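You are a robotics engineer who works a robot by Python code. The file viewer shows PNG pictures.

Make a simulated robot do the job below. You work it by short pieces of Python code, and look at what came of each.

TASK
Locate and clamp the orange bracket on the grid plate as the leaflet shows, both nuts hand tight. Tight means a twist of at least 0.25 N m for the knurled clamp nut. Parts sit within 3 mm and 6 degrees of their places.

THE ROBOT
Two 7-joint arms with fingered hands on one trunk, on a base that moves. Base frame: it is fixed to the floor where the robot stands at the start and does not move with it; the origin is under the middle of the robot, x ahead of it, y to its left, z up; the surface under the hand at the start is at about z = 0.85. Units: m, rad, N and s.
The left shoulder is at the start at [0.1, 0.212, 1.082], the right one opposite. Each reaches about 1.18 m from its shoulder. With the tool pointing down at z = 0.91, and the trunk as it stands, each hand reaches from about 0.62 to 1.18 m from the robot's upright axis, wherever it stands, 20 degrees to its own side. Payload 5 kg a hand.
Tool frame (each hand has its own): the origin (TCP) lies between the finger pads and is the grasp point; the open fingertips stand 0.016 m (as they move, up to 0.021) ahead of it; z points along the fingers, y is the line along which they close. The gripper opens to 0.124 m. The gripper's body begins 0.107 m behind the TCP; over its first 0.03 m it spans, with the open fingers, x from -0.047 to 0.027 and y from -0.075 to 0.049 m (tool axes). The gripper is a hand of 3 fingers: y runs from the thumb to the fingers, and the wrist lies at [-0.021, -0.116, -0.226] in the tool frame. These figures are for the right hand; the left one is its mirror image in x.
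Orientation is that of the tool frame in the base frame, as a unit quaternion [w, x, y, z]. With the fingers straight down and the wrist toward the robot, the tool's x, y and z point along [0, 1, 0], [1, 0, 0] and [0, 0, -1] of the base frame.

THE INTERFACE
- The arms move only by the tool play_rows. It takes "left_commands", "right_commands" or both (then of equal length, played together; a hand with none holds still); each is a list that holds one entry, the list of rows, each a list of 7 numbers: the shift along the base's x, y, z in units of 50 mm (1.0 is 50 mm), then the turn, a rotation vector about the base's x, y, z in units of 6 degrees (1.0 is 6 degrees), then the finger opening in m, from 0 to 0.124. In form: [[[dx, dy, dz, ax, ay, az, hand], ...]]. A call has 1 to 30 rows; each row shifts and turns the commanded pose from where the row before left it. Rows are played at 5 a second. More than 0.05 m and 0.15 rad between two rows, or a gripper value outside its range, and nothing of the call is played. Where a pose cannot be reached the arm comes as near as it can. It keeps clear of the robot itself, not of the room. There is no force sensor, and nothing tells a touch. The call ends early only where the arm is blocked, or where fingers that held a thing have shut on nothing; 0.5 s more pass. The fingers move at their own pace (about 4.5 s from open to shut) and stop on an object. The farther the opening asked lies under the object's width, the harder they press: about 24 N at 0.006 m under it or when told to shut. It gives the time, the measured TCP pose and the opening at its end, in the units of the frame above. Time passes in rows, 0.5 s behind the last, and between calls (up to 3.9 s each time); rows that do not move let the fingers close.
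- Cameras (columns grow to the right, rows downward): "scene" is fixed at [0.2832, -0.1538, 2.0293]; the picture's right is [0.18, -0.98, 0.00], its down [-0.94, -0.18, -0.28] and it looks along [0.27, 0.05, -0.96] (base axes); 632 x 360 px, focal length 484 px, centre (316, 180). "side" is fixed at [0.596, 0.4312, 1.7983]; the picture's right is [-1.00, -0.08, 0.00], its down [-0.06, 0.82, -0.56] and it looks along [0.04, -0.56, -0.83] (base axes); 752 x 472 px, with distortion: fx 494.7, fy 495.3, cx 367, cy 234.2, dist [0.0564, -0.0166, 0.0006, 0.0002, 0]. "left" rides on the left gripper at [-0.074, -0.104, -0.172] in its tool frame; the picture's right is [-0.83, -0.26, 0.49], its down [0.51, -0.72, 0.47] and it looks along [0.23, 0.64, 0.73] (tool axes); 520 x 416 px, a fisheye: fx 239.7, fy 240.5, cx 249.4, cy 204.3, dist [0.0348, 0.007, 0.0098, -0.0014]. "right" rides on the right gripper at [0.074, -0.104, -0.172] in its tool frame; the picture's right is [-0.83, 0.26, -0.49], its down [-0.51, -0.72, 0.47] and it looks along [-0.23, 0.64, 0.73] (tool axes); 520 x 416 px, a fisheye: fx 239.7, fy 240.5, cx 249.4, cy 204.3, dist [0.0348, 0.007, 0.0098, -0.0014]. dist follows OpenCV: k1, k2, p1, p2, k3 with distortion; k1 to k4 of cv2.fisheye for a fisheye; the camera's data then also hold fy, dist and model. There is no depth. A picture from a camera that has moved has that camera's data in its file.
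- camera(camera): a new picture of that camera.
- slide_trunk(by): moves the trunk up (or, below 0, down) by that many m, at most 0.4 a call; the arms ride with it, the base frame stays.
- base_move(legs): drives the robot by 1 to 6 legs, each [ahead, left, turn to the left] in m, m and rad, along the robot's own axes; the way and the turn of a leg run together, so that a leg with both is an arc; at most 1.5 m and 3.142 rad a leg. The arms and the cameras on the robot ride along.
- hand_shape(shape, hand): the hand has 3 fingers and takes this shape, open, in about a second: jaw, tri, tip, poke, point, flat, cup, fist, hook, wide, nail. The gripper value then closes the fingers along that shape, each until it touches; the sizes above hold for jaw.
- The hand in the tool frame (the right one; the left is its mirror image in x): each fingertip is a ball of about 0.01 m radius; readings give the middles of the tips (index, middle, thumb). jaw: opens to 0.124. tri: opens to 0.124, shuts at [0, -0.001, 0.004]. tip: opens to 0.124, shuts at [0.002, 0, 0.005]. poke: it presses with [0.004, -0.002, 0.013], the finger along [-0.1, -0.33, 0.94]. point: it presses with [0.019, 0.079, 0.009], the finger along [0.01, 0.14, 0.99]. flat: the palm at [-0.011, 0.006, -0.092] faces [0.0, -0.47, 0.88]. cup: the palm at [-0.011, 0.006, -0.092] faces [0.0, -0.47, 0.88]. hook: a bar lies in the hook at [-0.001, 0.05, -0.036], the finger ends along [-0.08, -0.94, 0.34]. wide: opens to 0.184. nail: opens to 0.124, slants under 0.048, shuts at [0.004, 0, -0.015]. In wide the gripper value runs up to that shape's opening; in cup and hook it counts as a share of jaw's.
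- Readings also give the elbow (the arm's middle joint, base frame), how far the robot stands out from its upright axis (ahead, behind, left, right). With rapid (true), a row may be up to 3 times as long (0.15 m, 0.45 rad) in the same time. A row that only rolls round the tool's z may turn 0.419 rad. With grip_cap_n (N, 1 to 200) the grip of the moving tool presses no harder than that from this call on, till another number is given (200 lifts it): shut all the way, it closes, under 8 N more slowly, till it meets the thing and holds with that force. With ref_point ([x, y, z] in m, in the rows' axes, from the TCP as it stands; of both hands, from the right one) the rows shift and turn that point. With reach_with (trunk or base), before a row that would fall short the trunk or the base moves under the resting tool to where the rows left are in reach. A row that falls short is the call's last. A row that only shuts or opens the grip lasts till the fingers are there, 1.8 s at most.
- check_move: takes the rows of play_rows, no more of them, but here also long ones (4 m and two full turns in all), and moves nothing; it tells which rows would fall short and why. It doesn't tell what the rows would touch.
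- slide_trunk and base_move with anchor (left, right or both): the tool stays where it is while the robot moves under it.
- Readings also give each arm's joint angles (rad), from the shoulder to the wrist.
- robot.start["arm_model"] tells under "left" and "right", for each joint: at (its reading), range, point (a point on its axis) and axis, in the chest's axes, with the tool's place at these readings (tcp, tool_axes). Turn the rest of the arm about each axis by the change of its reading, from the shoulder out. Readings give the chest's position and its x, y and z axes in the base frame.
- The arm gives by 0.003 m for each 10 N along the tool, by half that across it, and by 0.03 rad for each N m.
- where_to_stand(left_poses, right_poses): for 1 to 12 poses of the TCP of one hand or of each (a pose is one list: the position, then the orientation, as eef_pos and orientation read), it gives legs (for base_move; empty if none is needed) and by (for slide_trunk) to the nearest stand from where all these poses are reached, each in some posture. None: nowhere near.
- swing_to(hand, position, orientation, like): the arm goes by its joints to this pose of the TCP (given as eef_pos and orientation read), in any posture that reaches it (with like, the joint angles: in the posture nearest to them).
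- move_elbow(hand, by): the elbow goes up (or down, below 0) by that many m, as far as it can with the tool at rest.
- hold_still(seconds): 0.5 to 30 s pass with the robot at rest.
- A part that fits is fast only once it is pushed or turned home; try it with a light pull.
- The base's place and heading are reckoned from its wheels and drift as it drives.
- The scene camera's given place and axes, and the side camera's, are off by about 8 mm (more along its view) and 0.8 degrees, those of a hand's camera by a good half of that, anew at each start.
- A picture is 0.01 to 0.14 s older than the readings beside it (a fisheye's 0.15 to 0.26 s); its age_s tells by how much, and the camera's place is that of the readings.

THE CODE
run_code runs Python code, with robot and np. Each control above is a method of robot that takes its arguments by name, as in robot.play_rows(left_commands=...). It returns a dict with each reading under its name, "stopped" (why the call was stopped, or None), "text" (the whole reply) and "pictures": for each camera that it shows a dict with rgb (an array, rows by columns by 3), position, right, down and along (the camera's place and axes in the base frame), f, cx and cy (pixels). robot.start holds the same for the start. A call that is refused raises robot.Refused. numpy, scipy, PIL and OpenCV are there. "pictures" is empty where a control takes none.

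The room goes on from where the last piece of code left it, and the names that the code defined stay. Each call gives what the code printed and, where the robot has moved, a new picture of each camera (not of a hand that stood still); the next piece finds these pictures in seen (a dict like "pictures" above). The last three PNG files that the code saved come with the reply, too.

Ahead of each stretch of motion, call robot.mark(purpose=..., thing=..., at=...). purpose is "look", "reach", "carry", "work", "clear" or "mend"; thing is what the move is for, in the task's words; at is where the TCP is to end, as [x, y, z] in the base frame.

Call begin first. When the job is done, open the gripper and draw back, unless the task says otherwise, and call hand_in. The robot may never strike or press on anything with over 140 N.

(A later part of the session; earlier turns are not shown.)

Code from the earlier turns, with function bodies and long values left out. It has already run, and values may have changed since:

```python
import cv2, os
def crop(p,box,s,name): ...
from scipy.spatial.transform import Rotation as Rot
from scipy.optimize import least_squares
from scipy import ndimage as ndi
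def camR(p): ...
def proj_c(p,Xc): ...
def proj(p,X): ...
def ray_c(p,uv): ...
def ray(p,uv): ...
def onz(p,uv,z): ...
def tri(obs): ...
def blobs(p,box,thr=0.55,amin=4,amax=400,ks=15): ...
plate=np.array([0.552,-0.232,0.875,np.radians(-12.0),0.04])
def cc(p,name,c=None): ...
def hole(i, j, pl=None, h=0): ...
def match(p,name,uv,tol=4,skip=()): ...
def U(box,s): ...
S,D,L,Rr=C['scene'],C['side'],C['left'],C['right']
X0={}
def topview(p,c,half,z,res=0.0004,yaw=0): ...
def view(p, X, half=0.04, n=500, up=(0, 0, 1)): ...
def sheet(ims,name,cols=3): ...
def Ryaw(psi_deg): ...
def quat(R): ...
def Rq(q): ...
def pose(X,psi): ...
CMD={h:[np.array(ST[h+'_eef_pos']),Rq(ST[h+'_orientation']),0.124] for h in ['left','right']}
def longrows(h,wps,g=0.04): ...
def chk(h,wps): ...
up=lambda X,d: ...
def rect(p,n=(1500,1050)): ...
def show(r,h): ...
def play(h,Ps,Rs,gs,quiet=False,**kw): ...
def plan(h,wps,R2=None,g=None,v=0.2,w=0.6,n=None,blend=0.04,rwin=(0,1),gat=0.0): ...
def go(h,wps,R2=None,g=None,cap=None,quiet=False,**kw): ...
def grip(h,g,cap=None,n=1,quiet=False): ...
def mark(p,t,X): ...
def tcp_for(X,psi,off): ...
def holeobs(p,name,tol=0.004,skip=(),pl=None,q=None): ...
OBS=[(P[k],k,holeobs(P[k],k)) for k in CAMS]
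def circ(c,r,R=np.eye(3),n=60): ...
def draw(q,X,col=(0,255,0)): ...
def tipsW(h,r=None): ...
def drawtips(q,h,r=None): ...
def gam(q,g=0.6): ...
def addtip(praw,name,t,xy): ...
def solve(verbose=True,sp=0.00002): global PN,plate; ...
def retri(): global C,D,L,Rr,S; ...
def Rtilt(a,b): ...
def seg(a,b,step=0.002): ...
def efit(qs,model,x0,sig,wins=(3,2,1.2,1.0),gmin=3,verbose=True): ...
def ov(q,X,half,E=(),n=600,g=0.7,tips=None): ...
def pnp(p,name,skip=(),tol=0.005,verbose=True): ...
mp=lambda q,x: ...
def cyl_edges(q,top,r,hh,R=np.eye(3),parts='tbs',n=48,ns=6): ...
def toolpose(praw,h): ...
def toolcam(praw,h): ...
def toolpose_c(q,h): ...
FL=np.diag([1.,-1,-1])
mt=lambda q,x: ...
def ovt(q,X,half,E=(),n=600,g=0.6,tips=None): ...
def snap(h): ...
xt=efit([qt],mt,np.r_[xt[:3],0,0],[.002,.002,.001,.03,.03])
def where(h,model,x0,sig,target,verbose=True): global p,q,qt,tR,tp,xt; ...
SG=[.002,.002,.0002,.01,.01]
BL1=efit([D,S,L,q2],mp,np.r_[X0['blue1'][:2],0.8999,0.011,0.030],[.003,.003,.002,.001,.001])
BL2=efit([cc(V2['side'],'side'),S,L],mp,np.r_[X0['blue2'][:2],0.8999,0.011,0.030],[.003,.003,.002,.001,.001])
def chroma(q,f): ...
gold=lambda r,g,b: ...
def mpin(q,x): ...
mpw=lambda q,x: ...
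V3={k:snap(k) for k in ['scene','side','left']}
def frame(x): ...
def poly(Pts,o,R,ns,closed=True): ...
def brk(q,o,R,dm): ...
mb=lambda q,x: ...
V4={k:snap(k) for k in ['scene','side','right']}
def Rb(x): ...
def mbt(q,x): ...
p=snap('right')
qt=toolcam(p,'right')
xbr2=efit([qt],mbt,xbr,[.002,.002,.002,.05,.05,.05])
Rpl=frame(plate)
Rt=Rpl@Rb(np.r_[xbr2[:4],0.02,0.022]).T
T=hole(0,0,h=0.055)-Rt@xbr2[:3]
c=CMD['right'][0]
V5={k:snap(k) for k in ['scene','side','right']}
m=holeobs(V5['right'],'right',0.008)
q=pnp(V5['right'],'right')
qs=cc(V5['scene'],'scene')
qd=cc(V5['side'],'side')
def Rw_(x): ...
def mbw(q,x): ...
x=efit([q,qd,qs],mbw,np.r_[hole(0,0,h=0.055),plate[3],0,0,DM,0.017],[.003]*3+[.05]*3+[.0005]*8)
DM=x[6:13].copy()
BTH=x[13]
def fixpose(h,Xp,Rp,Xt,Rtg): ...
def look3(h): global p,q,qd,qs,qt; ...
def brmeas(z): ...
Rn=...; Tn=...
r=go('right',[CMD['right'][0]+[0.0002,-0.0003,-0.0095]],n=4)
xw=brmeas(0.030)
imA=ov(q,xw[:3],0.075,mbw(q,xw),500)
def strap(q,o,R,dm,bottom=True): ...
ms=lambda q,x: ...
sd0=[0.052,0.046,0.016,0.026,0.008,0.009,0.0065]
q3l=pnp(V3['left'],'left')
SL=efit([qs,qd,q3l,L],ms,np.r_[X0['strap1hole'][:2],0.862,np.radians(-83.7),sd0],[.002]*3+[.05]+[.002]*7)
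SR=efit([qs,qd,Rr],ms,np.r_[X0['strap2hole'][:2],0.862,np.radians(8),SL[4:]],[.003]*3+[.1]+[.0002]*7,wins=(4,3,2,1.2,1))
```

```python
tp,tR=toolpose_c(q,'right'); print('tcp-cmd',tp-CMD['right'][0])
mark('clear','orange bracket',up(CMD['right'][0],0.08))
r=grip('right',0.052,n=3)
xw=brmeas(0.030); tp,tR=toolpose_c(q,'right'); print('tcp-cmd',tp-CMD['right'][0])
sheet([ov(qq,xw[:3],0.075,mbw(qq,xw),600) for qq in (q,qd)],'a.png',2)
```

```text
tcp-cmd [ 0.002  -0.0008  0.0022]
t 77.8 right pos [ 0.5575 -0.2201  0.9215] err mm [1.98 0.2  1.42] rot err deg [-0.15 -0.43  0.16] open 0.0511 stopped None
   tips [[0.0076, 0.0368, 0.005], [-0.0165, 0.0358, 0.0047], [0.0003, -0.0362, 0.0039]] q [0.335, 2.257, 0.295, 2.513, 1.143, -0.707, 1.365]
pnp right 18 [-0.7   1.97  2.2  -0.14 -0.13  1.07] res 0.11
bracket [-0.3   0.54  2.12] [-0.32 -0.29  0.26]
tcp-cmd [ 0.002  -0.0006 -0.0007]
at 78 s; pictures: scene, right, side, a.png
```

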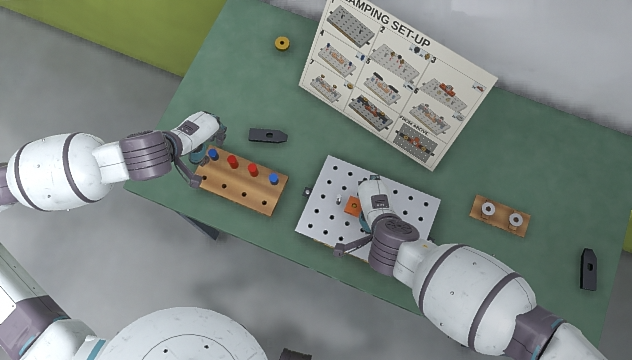

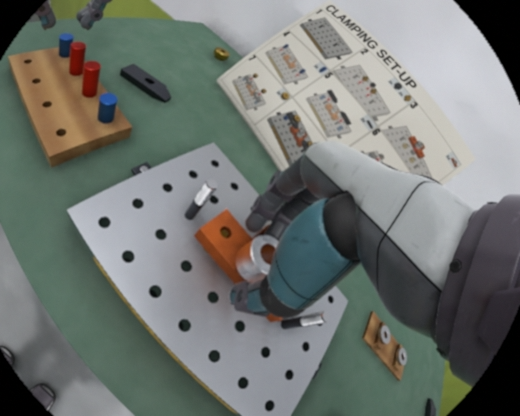

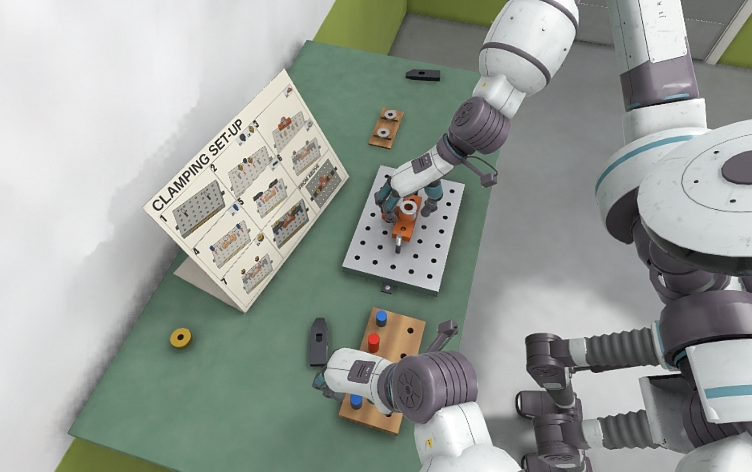

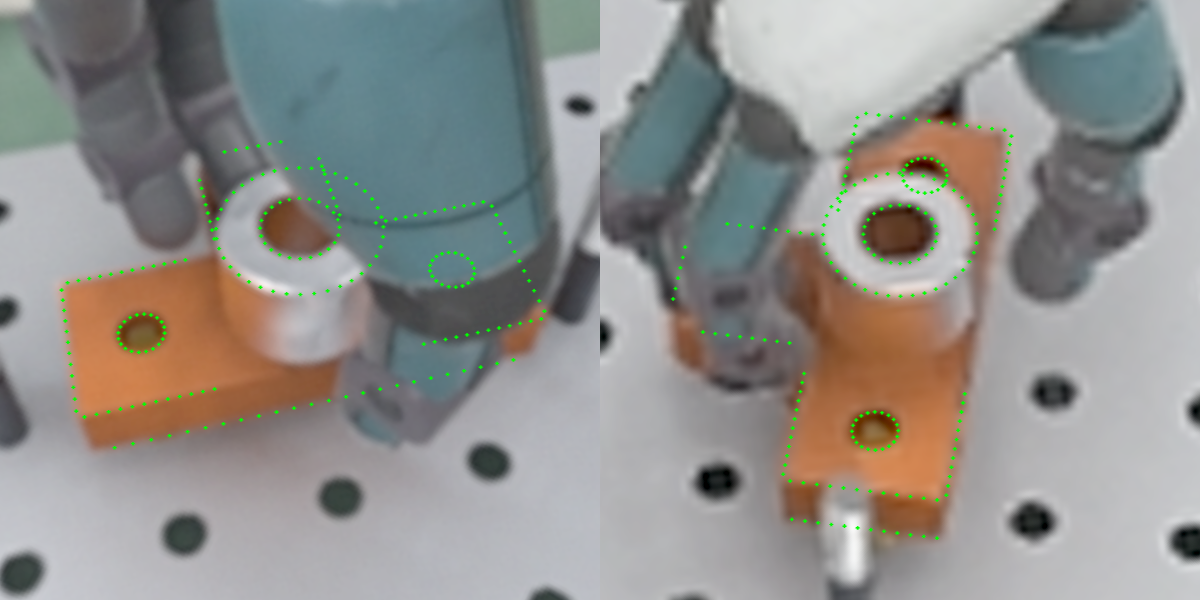

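```python
Rp_=frame(plate)
mh=lambda q,x: cyl_edges(q,x[:3],x[3],0,parts='t',n=40)
for qq in ([q,qd,qs],[q,qd],[qd,qs],[q,qs]):
    x=efit(qq,mh,np.r_[hole(1,0,h=.031),.0057],[.003]*3+[.001],wins=(1.5,1,1))
x=efit([q,qd],mh,np.r_[hole(0,0,h=.059),.009],[.003]*3+[.001],wins=(1.5,1,1))
x=efit([q,qd],mh,np.r_[hole(0,0,h=.059),.019],[.003]*3+[.001],wins=(1.5,1,1))
print('on table')
q4=cc(V4['right'],'right'); qs3=cc(V3['scene'],'scene'); qd3=cc(V3['side'],'side')
for c0,r0 in [(X0['brH1'],.0057),(X0['brH2'],.0057),(X0['boss'],.009),(X0['boss'],.019),(X0['nutR'],.0055),(X0['nutL'],.0055),(X0['washer1'],.0065),(X0['washer2'],.0065)]:
    x=efit([qs3,qd3],mh,np.r_[c0,r0],[.003]*3+[.001],wins=(1.5,1,1))
pl_=snap('left'); qL=pnp(pl_,'left')
sheet([ov(q,hole(1,0,h=.025),0.035,(),600),ov(qd,hole(1,0,h=.025),0.035,(),600),ov(qL,hole(1,0,h=.025),0.06,(),600),ov(qs,hole(1,0,h=.025),0.035,(),600)],'a.png',2)
```

```text
fit [ 0.5674 -0.187   0.9062  0.0058] sd [0.12 0.08 0.2  0.05] n [40, 40, 36]
fit [ 0.5674 -0.187   0.9063  0.0058] sd [0.14 0.09 0.21 0.05] n [40, 40]
fit [ 0.5676 -0.1871  0.9065  0.006 ] sd [0.13 0.23 0.4  0.1 ] n [40, 35]
fit [ 0.5675 -0.1869  0.906   0.0058] sd [0.38 0.1  0.57 0.06] n [40, 32]
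fit [ 0.5595 -0.2264  0.9342  0.0095] sd [0.14 0.13 0.2  0.07] n [31, 40]
fit [ 0.5588 -0.2259  0.9339  0.019 ] sd [0.19 0.17 0.26 0.09] n [26, 40]
on table
fit [ 0.4738 -0.6233  0.8672  0.0055] sd [0.14 0.28 0.41 0.1 ] n [40, 40]
fit [ 0.3956 -0.6386  0.8677  0.0057] sd [0.14 0.27 0.37 0.1 ] n [40, 40]
fit [ 0.435  -0.6315  0.8951  0.0094] sd [0.13 0.26 0.36 0.09] n [40, 40]
fit [ 0.4347 -0.6311  0.8941  0.019 ] sd [0.14 0.29 0.39 0.1 ] n [40, 40]
fit [ 0.4522 -0.4631  0.8703  0.0058] sd [0.12 0.22 0.35 0.09] n [40, 40]
fit [0.9887 0.08   0.8714 0.0059] sd [0.23 0.15 0.43 0.09] n [40, 40]
fit [ 0.6305 -0.5129  0.869   0.006 ] sd [0.15 0.25 0.38 0.1 ] n [40, 40]
fit [ 0.616  -0.5813  0.8688  0.0062] sd [0.15 0.28 0.39 0.1 ] n [40, 40]
pnp left 8 [ 0.86 -0.16  1.15  0.75  0.99  0.71] res 0.08
at 78 s; pictures: a.png
```

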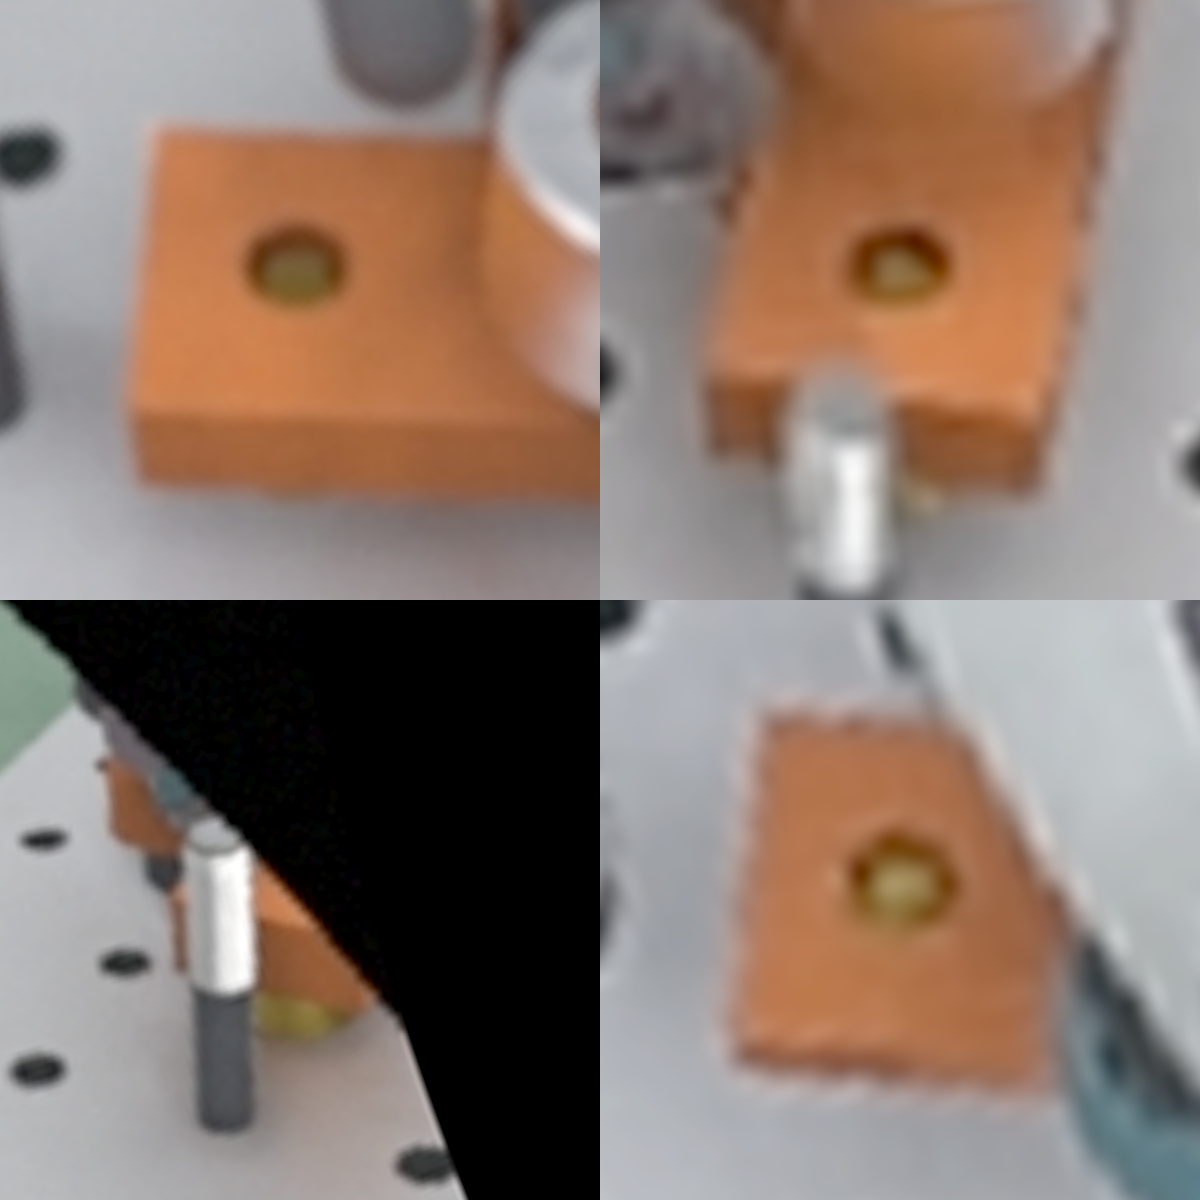

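```python
c=CMD['right'][0]
psi=np.degrees(SR[3])+90
TS=tcp_for([SR[0],SR[1],0.8655],psi,[-0.008,0.0,0])
mark('reach','strap clamp',TS)
r=go('right',[[c[0],c[1],1.0],[TS[0],TS[1],1.0],up(TS,0.04)],psi,0.046,v=0.3,rwin=(0.12,0.85),blend=0.035)
# left: blue post
p=snap('left'); q=pnp(p,'left'); tp,tR=toolpose_c(q,'left')
mpo=lambda q,x: cyl_edges(q,x[:3],0.011,0.030,ns=10)
x1=efit([q],mpo,[BL1[0],BL1[1],0.9002],[.003,.003,1e-5]); it=tR.T@(x1-tp); print('post in tool',it,'tcp-cmd',tp-CMD['left'][0])
R=CMD['left'][1]; T=CMD['left'][0]+R@[it[0]-0.0045,it[1]-0.0012,0]; T[2]=0.8925
mark('reach','blue heel post',T)
r=go('left',[up(T,0.03),T],n=5,blend=0.008)
mpt=lambda q,x: cyl_edges(q,x[:3],0.011,0.030,Rtilt(x[3],x[4])@FL,ns=10)
p=snap('left'); qt=toolcam(p,'left')
x=efit([qt],mpt,[0.0045,0.0012,-0.0068,0,0],[.002,.002,.0003,.003,.003]); im0=ovt(qt,[0.0045,0.0012,0],0.035,mpt(qt,x),600)
sheet([im0],'a.png',1)
```

```text
t 84.0 right pos [ 0.5304 -0.7668  0.9061] err mm [ 2.6  -1.31  0.6 ] rot err deg [-0.11 -0.23  0.09] open 0.0449 stopped None
   tips [[0.0085, 0.0322, 0.0047], [-0.0156, 0.0321, 0.0052], [0.0006, -0.0338, 0.0045]] q [2.386, 1.525, -1.653, 1.154, 2.159, -1.878, -1.836]
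pnp left 8 [ 0.76 -0.17  0.99  1.01  0.69  0.74] res 0.09
fit [0.6357 0.1792 0.9002] sd [0.08 0.07 0.01] n [72]
post in tool [0.0044 0.0006 0.0335] tcp-cmd [-0.0001  0.0008 -0.0003]
t 85.4 left pos [0.6335 0.1755 0.8923] err mm [-0.    1.21 -0.2 ] rot err deg [ 0.07 -0.09  0.14] open 0.0339 stopped None
   tips [[-0.0082, 0.0259, 0.0052], [0.0161, 0.027, 0.0052], [0.0002, -0.0279, 0.0035]] q [2.168, 1.117, -1.436, 2.334, 1.091, -1.292, 1.014]
fit [ 0.0043  0.0015 -0.0069 -0.0001 -0.0013] sd [0.14 0.18 0.27 2.82 2.75] n [71]
at 85 s; pictures: scene, right, left, side, a.png
```

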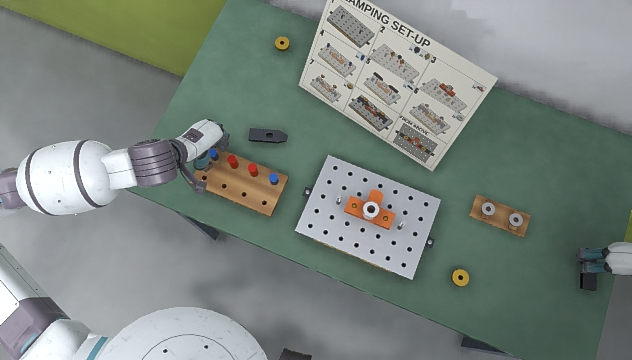

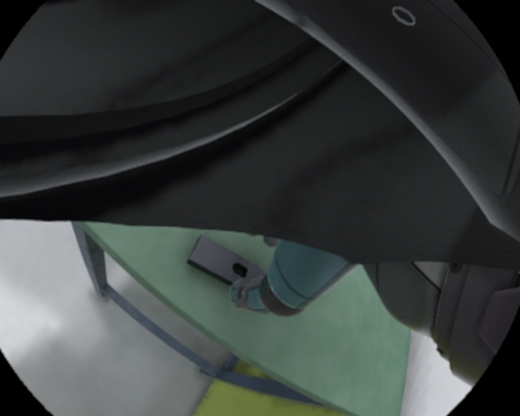

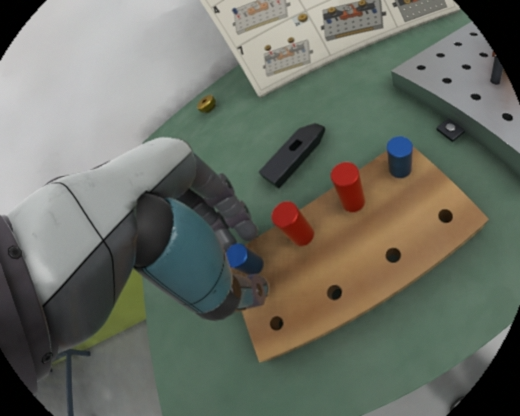

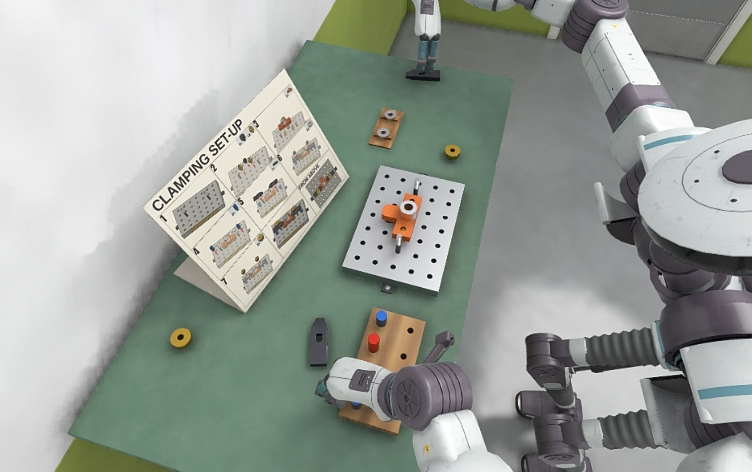

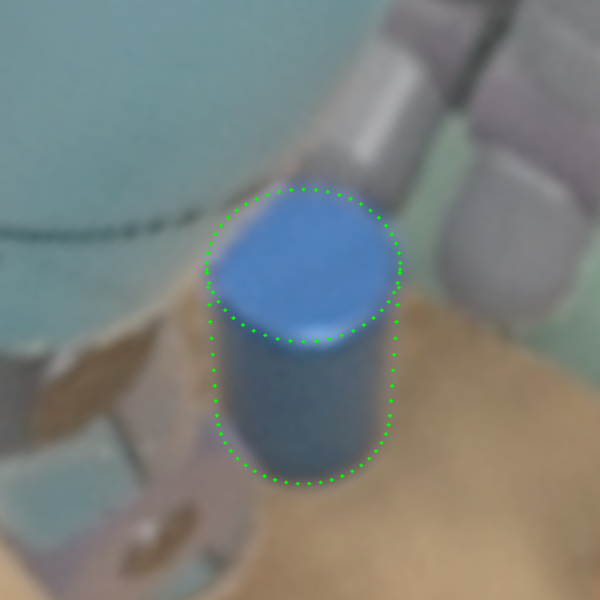

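```python
r=grip('left',0.0125,cap=14,n=3)
p=snap('left'); qt=toolcam(p,'left')
xb=efit([qt],mpt,[0.0045,0.0015,-0.0075,0,0],[.002,.002,.0002,.01,.01],wins=(2,1.2,1)); im0=ovt(qt,[0.0045,0.0012,0],0.035,mpt(qt,xb),600)
sheet([im0],'a.png',1)
```

```text
t 87.3 left pos [0.6339 0.1755 0.8919] err mm [ 0.4   1.21 -0.6 ] rot err deg [ 0.07 -0.09  0.14] open 0.0152 stopped None
   tips [[-0.0087, 0.014, 0.0045], [0.0161, 0.0156, 0.0048], [-0.0008, -0.0176, 0.0031]] q [2.168, 1.117, -1.436, 2.334, 1.091, -1.29, 1.014]
fit [ 0.0055  0.0009 -0.0076  0.0101 -0.0102] sd [0.13 0.17 0.2  6.89 6.13] n [66]
at 87 s; pictures: scene, left, side, a.png
```

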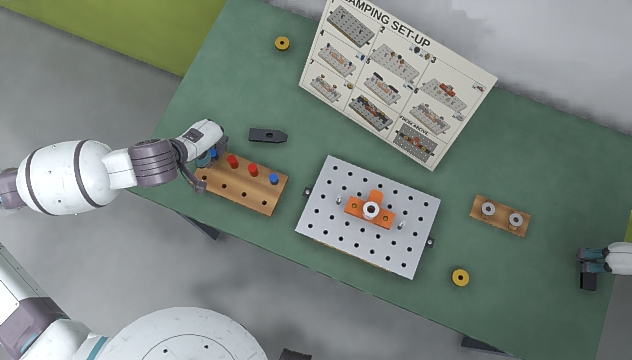

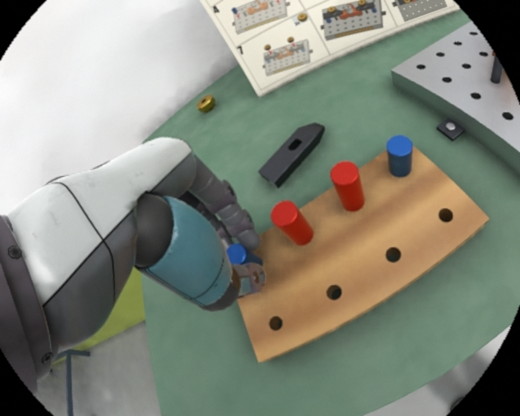

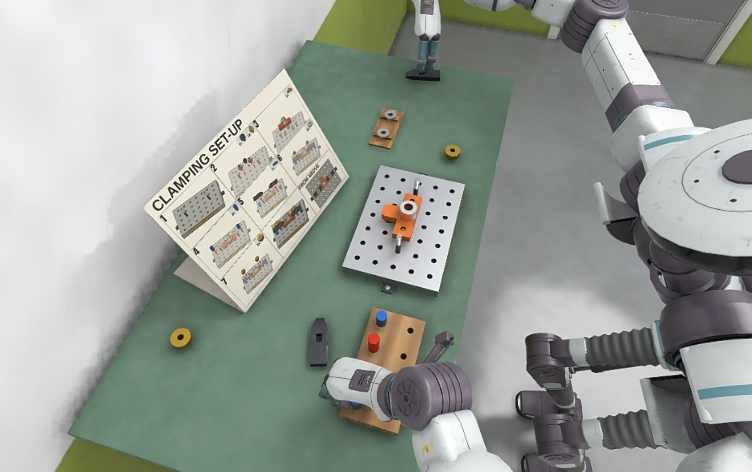

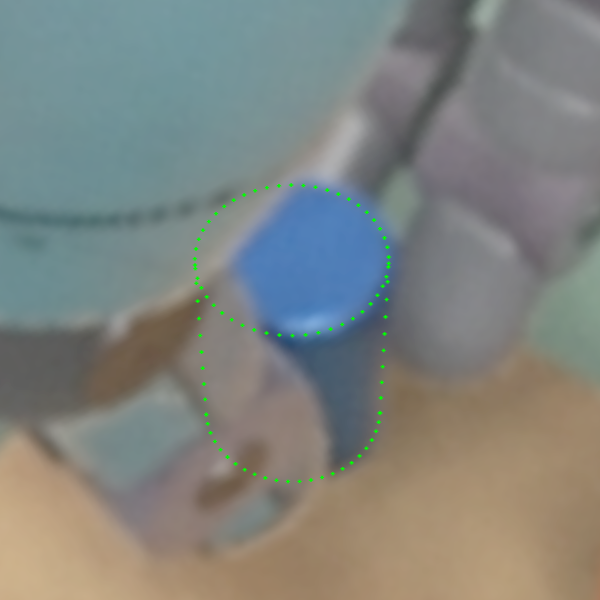

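```python
import inspect
def efit(qs,model,x0,sig,wins=(3,2,1.2,1.0),gmin=3,verbose=True):
    x=np.array(x0,float); x0=x.copy(); sig=np.array(sig,float)
    def ev(q,x):
        E=model(q,x); X=np.vstack([e[0] for e in E]); Tn=np.vstack([e[1] for e in E]); return X,Tn
    for w in wins:
        M=[]
        for q in qs:
            X,Tn=ev(q,x); u=proj(q,X); t=proj(q,X+1e-4*Tn)-u; t/=np.linalg.norm(t,axis=1)[:,None]+1e-12; nr=np.c_[-t[:,1],t[:,0]]
            s=np.arange(-w-0.5,w+0.501,0.1); uv=u[:,None,:]+s[None,:,None]*nr[:,None,:]
            if '_sp' not in q: q['_sp']=[ndi.spline_filter(q['rgb'][...,c].astype(float)) for c in range(3)]
            pr=np.stack([ndi.map_coordinates(q['_sp'][c],[uv[...,1],uv[...,0]],order=3,prefilter=False,mode='nearest') for c in range(3)],-1)
            g=np.linalg.norm(pr[:,10:]-pr[:,:-10],axis=2)/np.sqrt(3); ss=s[5:-5]
            k=g.argmax(1); gm=g.max(1); ok=(k>0)&(k<len(ss)-1)&(gm>gmin)
            for pg in MASK.get(q['name'],[]):
                ok&=np.array([cv2.pointPolygonTest(pg,(float(a),float(b)),True)<-1.2 for a,b in u])
            M.append((u+ss[k][:,None]*nr,nr,ok*np.minimum(1,gm/15)))
        def f(x):
            r=[]
            for q,(e,nr,wt) in zip(qs,M):
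                d=((proj(q,ev(q,x)[0])-e)*nr).sum(1)/(0.25*max(w,1.2)); r.append(wt*np.sign(d)*np.sqrt(np.log1p(d*d)))
            return np.concatenate(r+[(x-x0)/sig])
        so=least_squares(f,x,x_scale=sig); x=so.x
    if verbose:
        sd=np.sqrt(np.diag(np.linalg.inv(so.jac.T@so.jac))); print('fit',x,'sd',(sd*1e3).round(2),'n',[int((m[2]>0).sum()) for m in M])
    return x
def v2raw(q,v,xy): return proj(q,q['position']+ray(v,xy)).astype(np.float32).reshape(-1,1,2)
MASK={'left':[v2raw(qt,im0,[(400,0),(330,150),(230,260),(270,340),(325,420),(330,480),(290,540),(140,560),(0,420),(0,0)])]}
MASK15=MASK['left']
xb=efit([qt],mpt,[0.0045,0.0015,-0.0075,0,0],[.002,.002,.0002,.01,.01],wins=(2,1.2,1)); im0=ovt(qt,[0.0045,0.0012,0],0.035,mpt(qt,xb),600)
c=CMD['left'][0]; TG=hole(-3,0,h=0.0307)
mark('carry','blue heel post',up(TG,-0.0075))
r=go('left',[up(c,0.025)],n=4)
T=tcp_for(up(TG,0.021),-15,xb[:3])-[-0.0005,0.0001,0.0005]
r=go('left',[[c[0],c[1],0.995],[T[0],T[1],0.995],T],-15,v=0.28,blend=0.03)
d=where('left',mpt,xb,[.001,.001,.0001,.02,.02],TG)
sheet([im0,ovt(qt,[0.0045,0.0012,0],0.035,mpt(qt,xt),600)],'a.png',2)
```

```text
fit [ 0.0056  0.0011 -0.0075 -0.0007 -0.0025] sd [0.14 0.19 0.2  8.74 7.46] n [36]
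t 88.6 left pos [0.6328 0.174  0.9171] err mm [-0.7  -0.29 -0.4 ] rot err deg [ 0.07 -0.09  0.14] open 0.0141 stopped None
   tips [[-0.0096, 0.0147, 0.0039], [0.0161, 0.0156, 0.0048], [0.0004, -0.0185, 0.0029]] q [2.222, 1.114, -1.433, 2.328, 1.147, -1.311, 1.004]
t 93.1 left pos [ 0.5323 -0.3482  0.9195] err mm [0.4  0.94 1.51] rot err deg [ 0.07 -0.09  0.14] open 0.0126 stopped None
   tips [[-0.0094, 0.0143, 0.0051], [0.0161, 0.0156, 0.0048], [0.0004, -0.0185, 0.0029]] q [2.402, -0.113, -1.571, 1.862, 1.112, -1.592, 1.726]
fit [ 0.0051  0.0011 -0.0075  0.0173 -0.0028] sd [0.1  0.15 0.1  9.55 5.12] n [39]
pnp left 16 [ 0.43 -0.3  -0.45  0.12  0.55  2.39] res 0.1
tcp-cmd mm [-0.98 -0.11  0.69] rot [0.05 0.06 0.16] part-target mm [-0.63 -0.7  21.19]
at 93 s; pictures: scene, left, side, a.png
```

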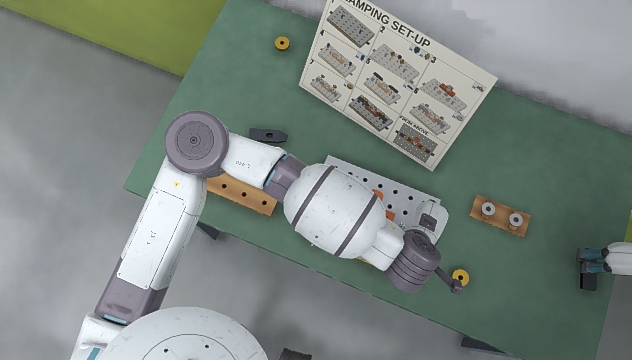

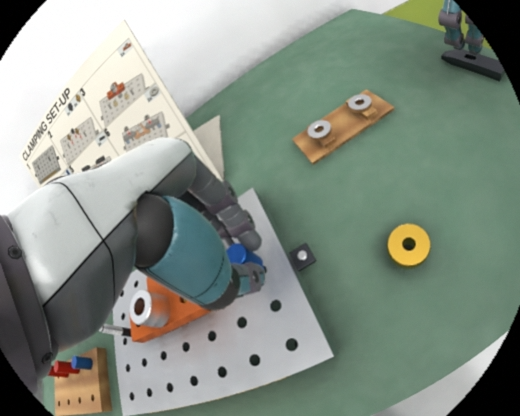

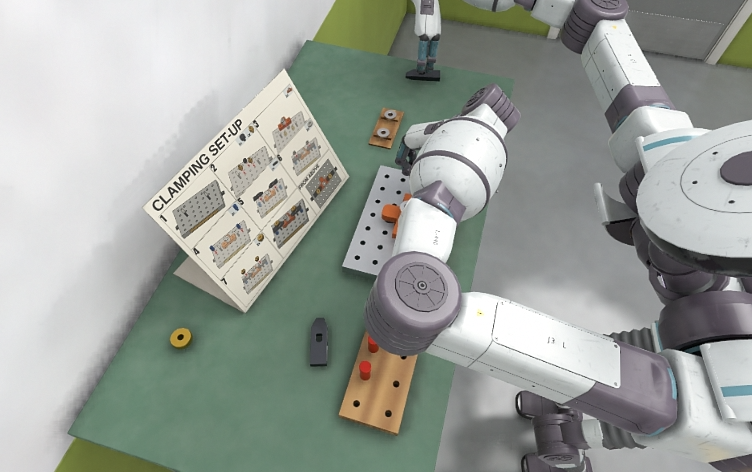

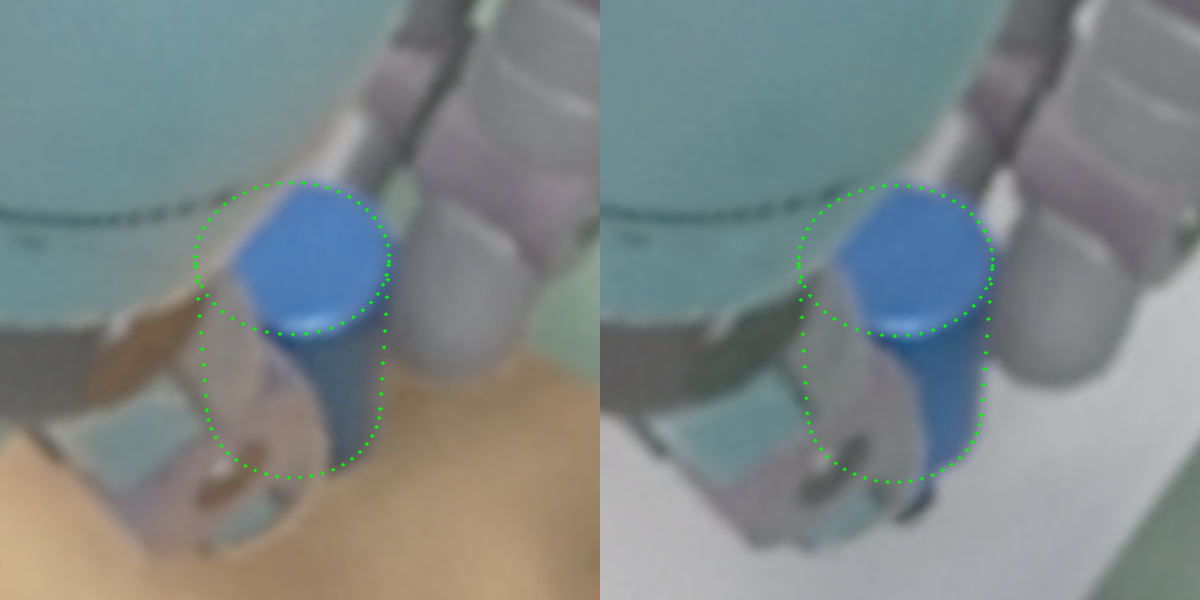

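```python
def insert(h,xtool,TG,h1=0.015,h2=0.004,tol=0.0013):
    d=where(h,None,xtool,SG,TG)
    r=go(h,[CMD[h][0]-[d[0],d[1],d[2]-h1]],n=3)
    d=where(h,None,xtool,SG,TG)
    if np.hypot(d[0],d[1])<tol:
        c2=CMD[h][0]-[0.6*d[0],0.6*d[1],0]; dz=d[2]-h2
        r=play(h,[up(c2,-dz*f) for f in (0.1,0.4,0.75,1)],[CMD[h][1]]*4,[CMD[h][2]]*4)
        d=where(h,None,xtool,SG,TG)
    return d
xbot=np.array([0.0050,0.0007,0.0225]); TG=hole(-3,0,h=0.0007)
d=insert('left',xbot,TG)
x=efit([qt],mpt,xb,[.001,.001,.0005,.05,.05],wins=(2,1.2,1))
sheet([ovt(qt,[0.0045,0.0012,0],0.035,mpt(qt,x),600)],'a.png',1)
```

```text
pnp left 16 [ 0.42 -0.3  -0.46  0.14  0.59  2.37] res 0.11
tcp-cmd mm [-0.99 -0.11  0.7 ] rot [0.05 0.06 0.15] part-target mm [-1.1  -0.68 21.18]
t 94.3 left pos [ 0.5318 -0.3469  0.9128] err mm [-1.2   1.56  0.98] rot err deg [ 0.07 -0.09  0.14] open 0.0129 stopped None
   tips [[-0.008, 0.0152, 0.0053], [0.0149, 0.0163, 0.0064], [0.0004, -0.0185, 0.0029]] q [2.393, -0.112, -1.58, 1.864, 1.101, -1.588, 1.73]
pnp left 16 [-0.21 -0.93  0.19  0.08 -0.48  0.07] res 0.12
tcp-cmd mm [-0.92  1.08  0.38] rot [0.08 0.03 0.16] part-target mm [ 0.07  1.2  14.69]
t 95.6 left pos [ 0.5331 -0.3481  0.9005] err mm [ 0.14  1.08 -0.63] rot err deg [ 0.07 -0.09  0.14] open 0.0122 stopped None
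   tips [[-0.0085, 0.0152, 0.0047], [0.016, 0.0161, 0.0051], [-0.0003, -0.019, 0.0049]] q [2.379, -0.113, -1.593, 1.864, 1.086, -1.583, 1.735]
pnp left 11 [ 0.29 -0.01  0.34 -0.1  -0.28  1.04] res 0.1
tcp-cmd mm [-0.18  0.98 -0.82] rot [0.04 0.11 0.17] part-target mm [0.74 0.36 2.79]
fit [ 0.0048 -0.0001 -0.0074 -0.0241  0.0036] sd [ 0.21  0.31  0.46 17.3   7.24] n [36]
at 96 s; pictures: scene, left, side, a.png
```

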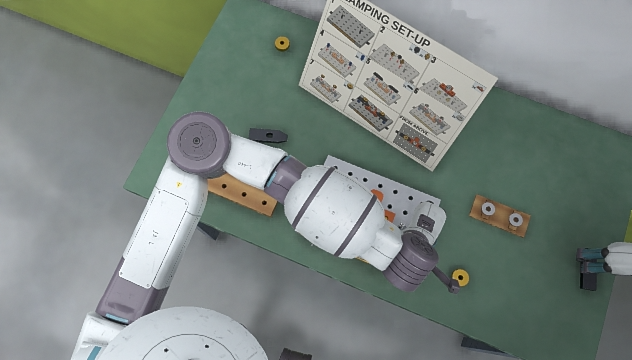

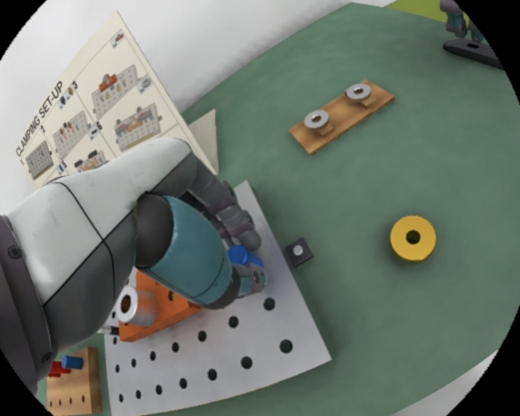

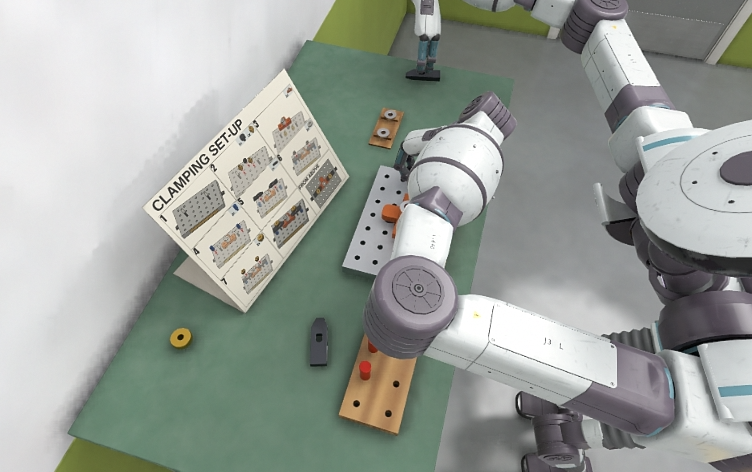

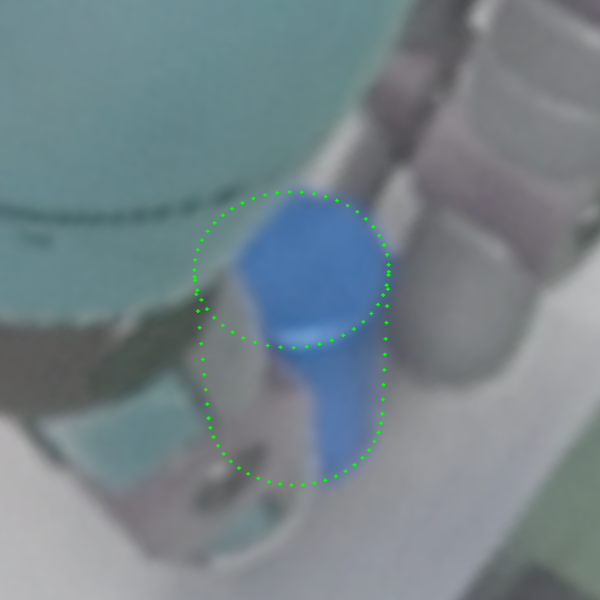

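```python
q6=q
r=go('left',[CMD['left'][0]-[0.0004,0.0002,0.004]],n=2)
c=CMD['left'][0]
mark('clear','blue heel post',up(c,0.09))
r=play('left',[up(c,0.0),up(c,0.001),up(c,0.003)],[CMD['left'][1]]*3,[0.034]*3)
T=tcp_for([BL2[0],BL2[1],0.8925],-15,[0.005,0.0012,0])-[-0.0003,0.001,0.0]
mark('reach','blue heel post',T)
r=go('left',[[c[0],c[1],0.985],[T[0],T[1],0.985],up(T,0.035)],-15,0.034,v=0.28,blend=0.03)
MASK={}
look3('left'); tp,tR=toolpose_c(q,'left')
x1=efit([q],mpo,[BL2[0],BL2[1],0.9002],[.003,.003,1e-5]); it=tR.T@(x1-tp); print('post in tool',it,'tcp-cmd',tp-CMD['left'][0])
x=efit([qs,qd],mpo,hole(-3,0,h=.031),[.003]*3); print((x-hole(-3,0))*1e3)
sheet([ov(q,x1,0.04,mpo(q,x1),500),ov(qd,x,0.04,mpo(qd,x),500),ov(q,hole(-1,0,h=.02),0.08,mpo(q,x),500)],'a.png',3)
```

```text
t 96.6 left pos [ 0.5333 -0.3479  0.897 ] err mm [ 0.74  1.48 -0.13] rot err deg [ 0.07 -0.09  0.14] open 0.0132 stopped None
   tips [[-0.0085, 0.0152, 0.0047], [0.016, 0.0161, 0.0051], [-0.0006, -0.0181, 0.003]] q [2.375, -0.115, -1.599, 1.864, 1.079, -1.581, 1.737]
t 98.5 left pos [ 0.5321 -0.3485  0.902 ] err mm [-0.46  0.88  1.87] rot err deg [ 0.07 -0.09  0.14] open 0.0337 stopped None
   tips [[-0.0092, 0.026, 0.0055], [0.0164, 0.0274, 0.0044], [0.0, -0.0283, 0.0024]] q [2.377, -0.113, -1.593, 1.866, 1.084, -1.585, 1.735]
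t 102.0 left pos [0.6    0.0149 0.9282] err mm [0.91 3.11 0.7 ] rot err deg [ 0.14 -0.18  0.05] open 0.0337 stopped None
   tips [[-0.0092, 0.026, 0.0055], [0.016, 0.0255, 0.0053], [0.0, -0.0283, 0.0024]] q [2.363, 0.737, -1.548, 2.34, 1.112, -1.447, 1.384]
pnp left 17 [0.12 0.94 0.03 1.49 0.29 0.39] res 0.09
fit [0.6011 0.0177 0.9002] sd [0.08 0.07 0.01] n [71]
post in tool [0.0041 0.0006 0.0269] tcp-cmd [ 0.0004  0.002  -0.0004]
fit [ 0.5345 -0.3439  0.9049] sd [0.11 0.16 0.33] n [90, 80]
[ 0.5651  0.0368 30.6342]
at 102 s; pictures: scene, left, side, a.png
```

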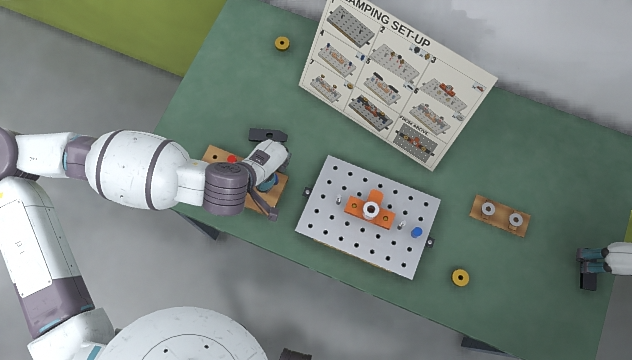

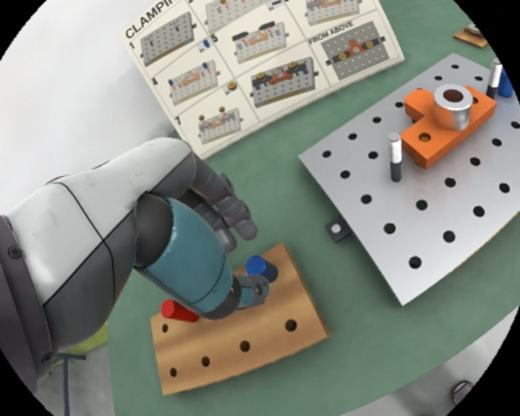

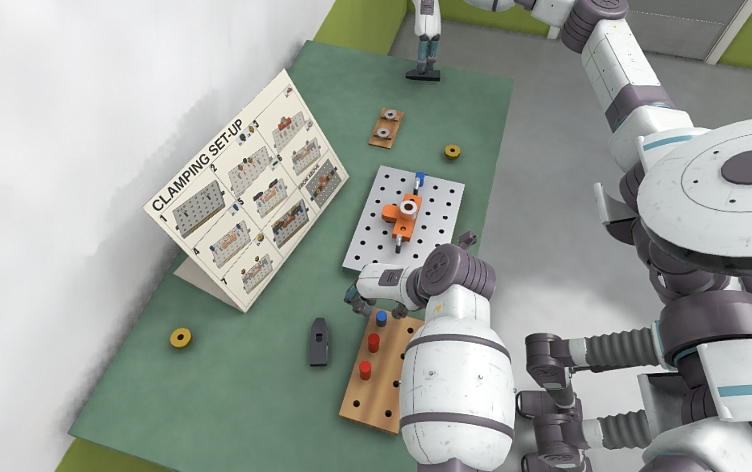

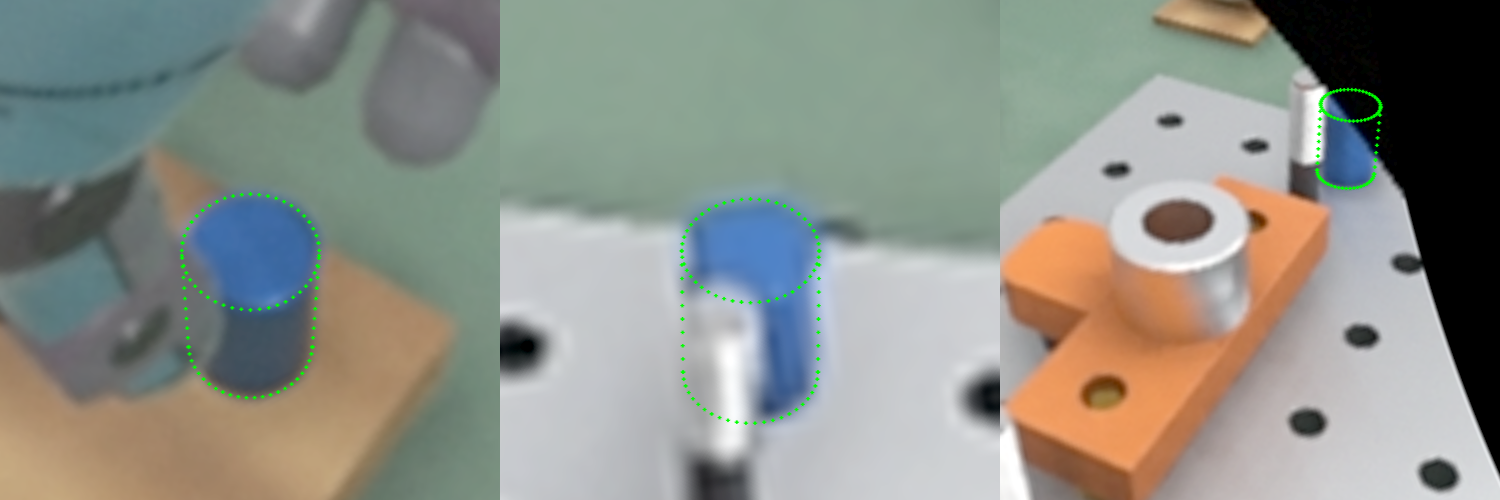

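```python
xx_=efit([q,qd,qs],mbw,np.r_[xw,DM,BTH],[.003]*3+[.05]*3+[.0005]*8); print('bracket',(xx_[:3]-hole(0,0))*1e3,np.degrees([xx_[3]-plate[3],xx_[4],xx_[5]]))
q7=q
R=CMD['left'][1]; T=CMD['left'][0]+R@[it[0]-0.0048,it[1]-0.001,0]; T[2]=0.8925
r=go('left',[up(T,0.025),T],n=5,blend=0.008)
d=where('left',mpt,[0.0048,0.001,-0.0075,0,0],[.002,.002,.0002,.003,.003],x1)
assert np.hypot(xt[0]-0.0048,xt[1]-0.001)<0.0025
r=grip('left',0.008,cap=14,n=2)
MASK={'left':MASK15}
d=where('left',mpt,[0.005,0.001,-0.0075,0,0],[.002,.002,.0002,.01,.01],x1); xb=xt.copy(); im0=ovt(qt,[0.0045,0.0012,0],0.035,mpt(qt,xb),600)
xb[2]+=d[2]
c=CMD['left'][0]; TG=hole(3,0,h=0.0307)
mark('carry','blue heel post',up(TG,-0.0075))
r=go('left',[up(c,0.025)],n=4)
T=tcp_for(up(TG,0.021),-15,xb[:3])-[-0.0007,0.0004,0.0003]
r=go('left',[[c[0],c[1],0.945],[T[0],T[1],0.945],T],-15,v=0.2,blend=0.02)
d=where('left',mpt,xb,[.001,.001,.0001,.02,.02],TG)
sheet([im0,ovt(qt,[0.0045,0.0012,0],0.035,mpt(qt,xt),600)],'a.png',2)
```

```text
fit [ 0.5593 -0.2262  0.9061 -0.2078  0.0019  0.0082  0.058   0.0202  0.0168  0.0569  0.0185  0.0278  0.006   0.017 ] sd [0.06 0.09 0.12 1.29 1.9  2.71 0.1  0.06 0.11 0.19 0.07 0.12 0.06 0.35] n [170, 193, 177]
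bracket [ 0.2413  0.3897 31.826 ] [0.1551 0.1077 0.4707]
t 103.4 left pos [0.5976 0.0127 0.8925] err mm [-0.98  1.45  0.  ] rot err deg [ 0.07 -0.09  0.14] open 0.0337 stopped None
   tips [[-0.0092, 0.026, 0.0055], [0.016, 0.0255, 0.0053], [0.0, -0.0283, 0.0024]] q [2.323, 0.735, -1.595, 2.354, 1.035, -1.426, 1.412]
fit [ 0.0041  0.002  -0.0075 -0.0006  0.0013] sd [0.11 0.14 0.19 2.75 2.7 ] n [64]
pnp left 15 [-1.57  1.61 -1.46  1.65  1.91  0.5 ] res 0.11
tcp-cmd mm [-0.38  2.31  0.55] rot [-0.02  0.11  0.08] part-target mm [ 0.05 -0.61  0.33]
t 104.7 left pos [0.5975 0.0127 0.8926] err mm [-1.08  1.45  0.1 ] rot err deg [ 0.14 -0.18  0.05] open 0.0158 stopped None
   tips [[-0.009, 0.015, 0.0037], [0.0164, 0.0173, 0.0047], [-0.0011, -0.0159, 0.003]] q [2.323, 0.735, -1.595, 2.354, 1.035, -1.426, 1.412]
fit [ 0.0052  0.002  -0.0075  0.0034 -0.0038] sd [0.12 0.2  0.2  8.75 5.06] n [41]
pnp left 15 [-0.59  1.72 -0.88  2.12  1.13 -0.26] res 0.08
tcp-cmd mm [-0.55  1.71 -0.31] rot [-0.04  0.05  0.11] part-target mm [ 0.24 -0.15 -0.48]
t 105.9 left pos [0.5975 0.0129 0.9164] err mm [-1.08  1.65 -1.1 ] rot err deg [ 0.07 -0.09  0.14] open 0.016 stopped None
   tips [[-0.009, 0.015, 0.0037], [0.0164, 0.0173, 0.0047], [-0.0011, -0.0159, 0.003]] q [2.349, 0.733, -1.56, 2.347, 1.087, -1.443, 1.396]
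t 107.7 left pos [ 0.5819 -0.114   0.9173] err mm [ 0.42  0.15 -0.4 ] rot err deg [ 0.16 -0.02  0.05] open 0.0152 stopped None
   tips [[-0.009, 0.015, 0.0037], [0.0164, 0.0173, 0.0047], [-0.0012, -0.0158, 0.0032]] q [2.349, 0.417, -1.571, 2.229, 1.07, -1.532, 1.574]
fit [ 0.0052  0.0021 -0.008  -0.0072  0.012 ] sd [0.1  0.15 0.1  9.17 5.  ] n [39]
pnp left 18 [-0.91 -1.47 -1.8  -0.9  -0.54  1.98] res 0.13
tcp-cmd mm [ 0.81 -0.43  1.95] rot [0.09 0.19 0.18] part-target mm [ 1.55 -0.86 22.65]
at 108 s; pictures: scene, left, side, a.png
```

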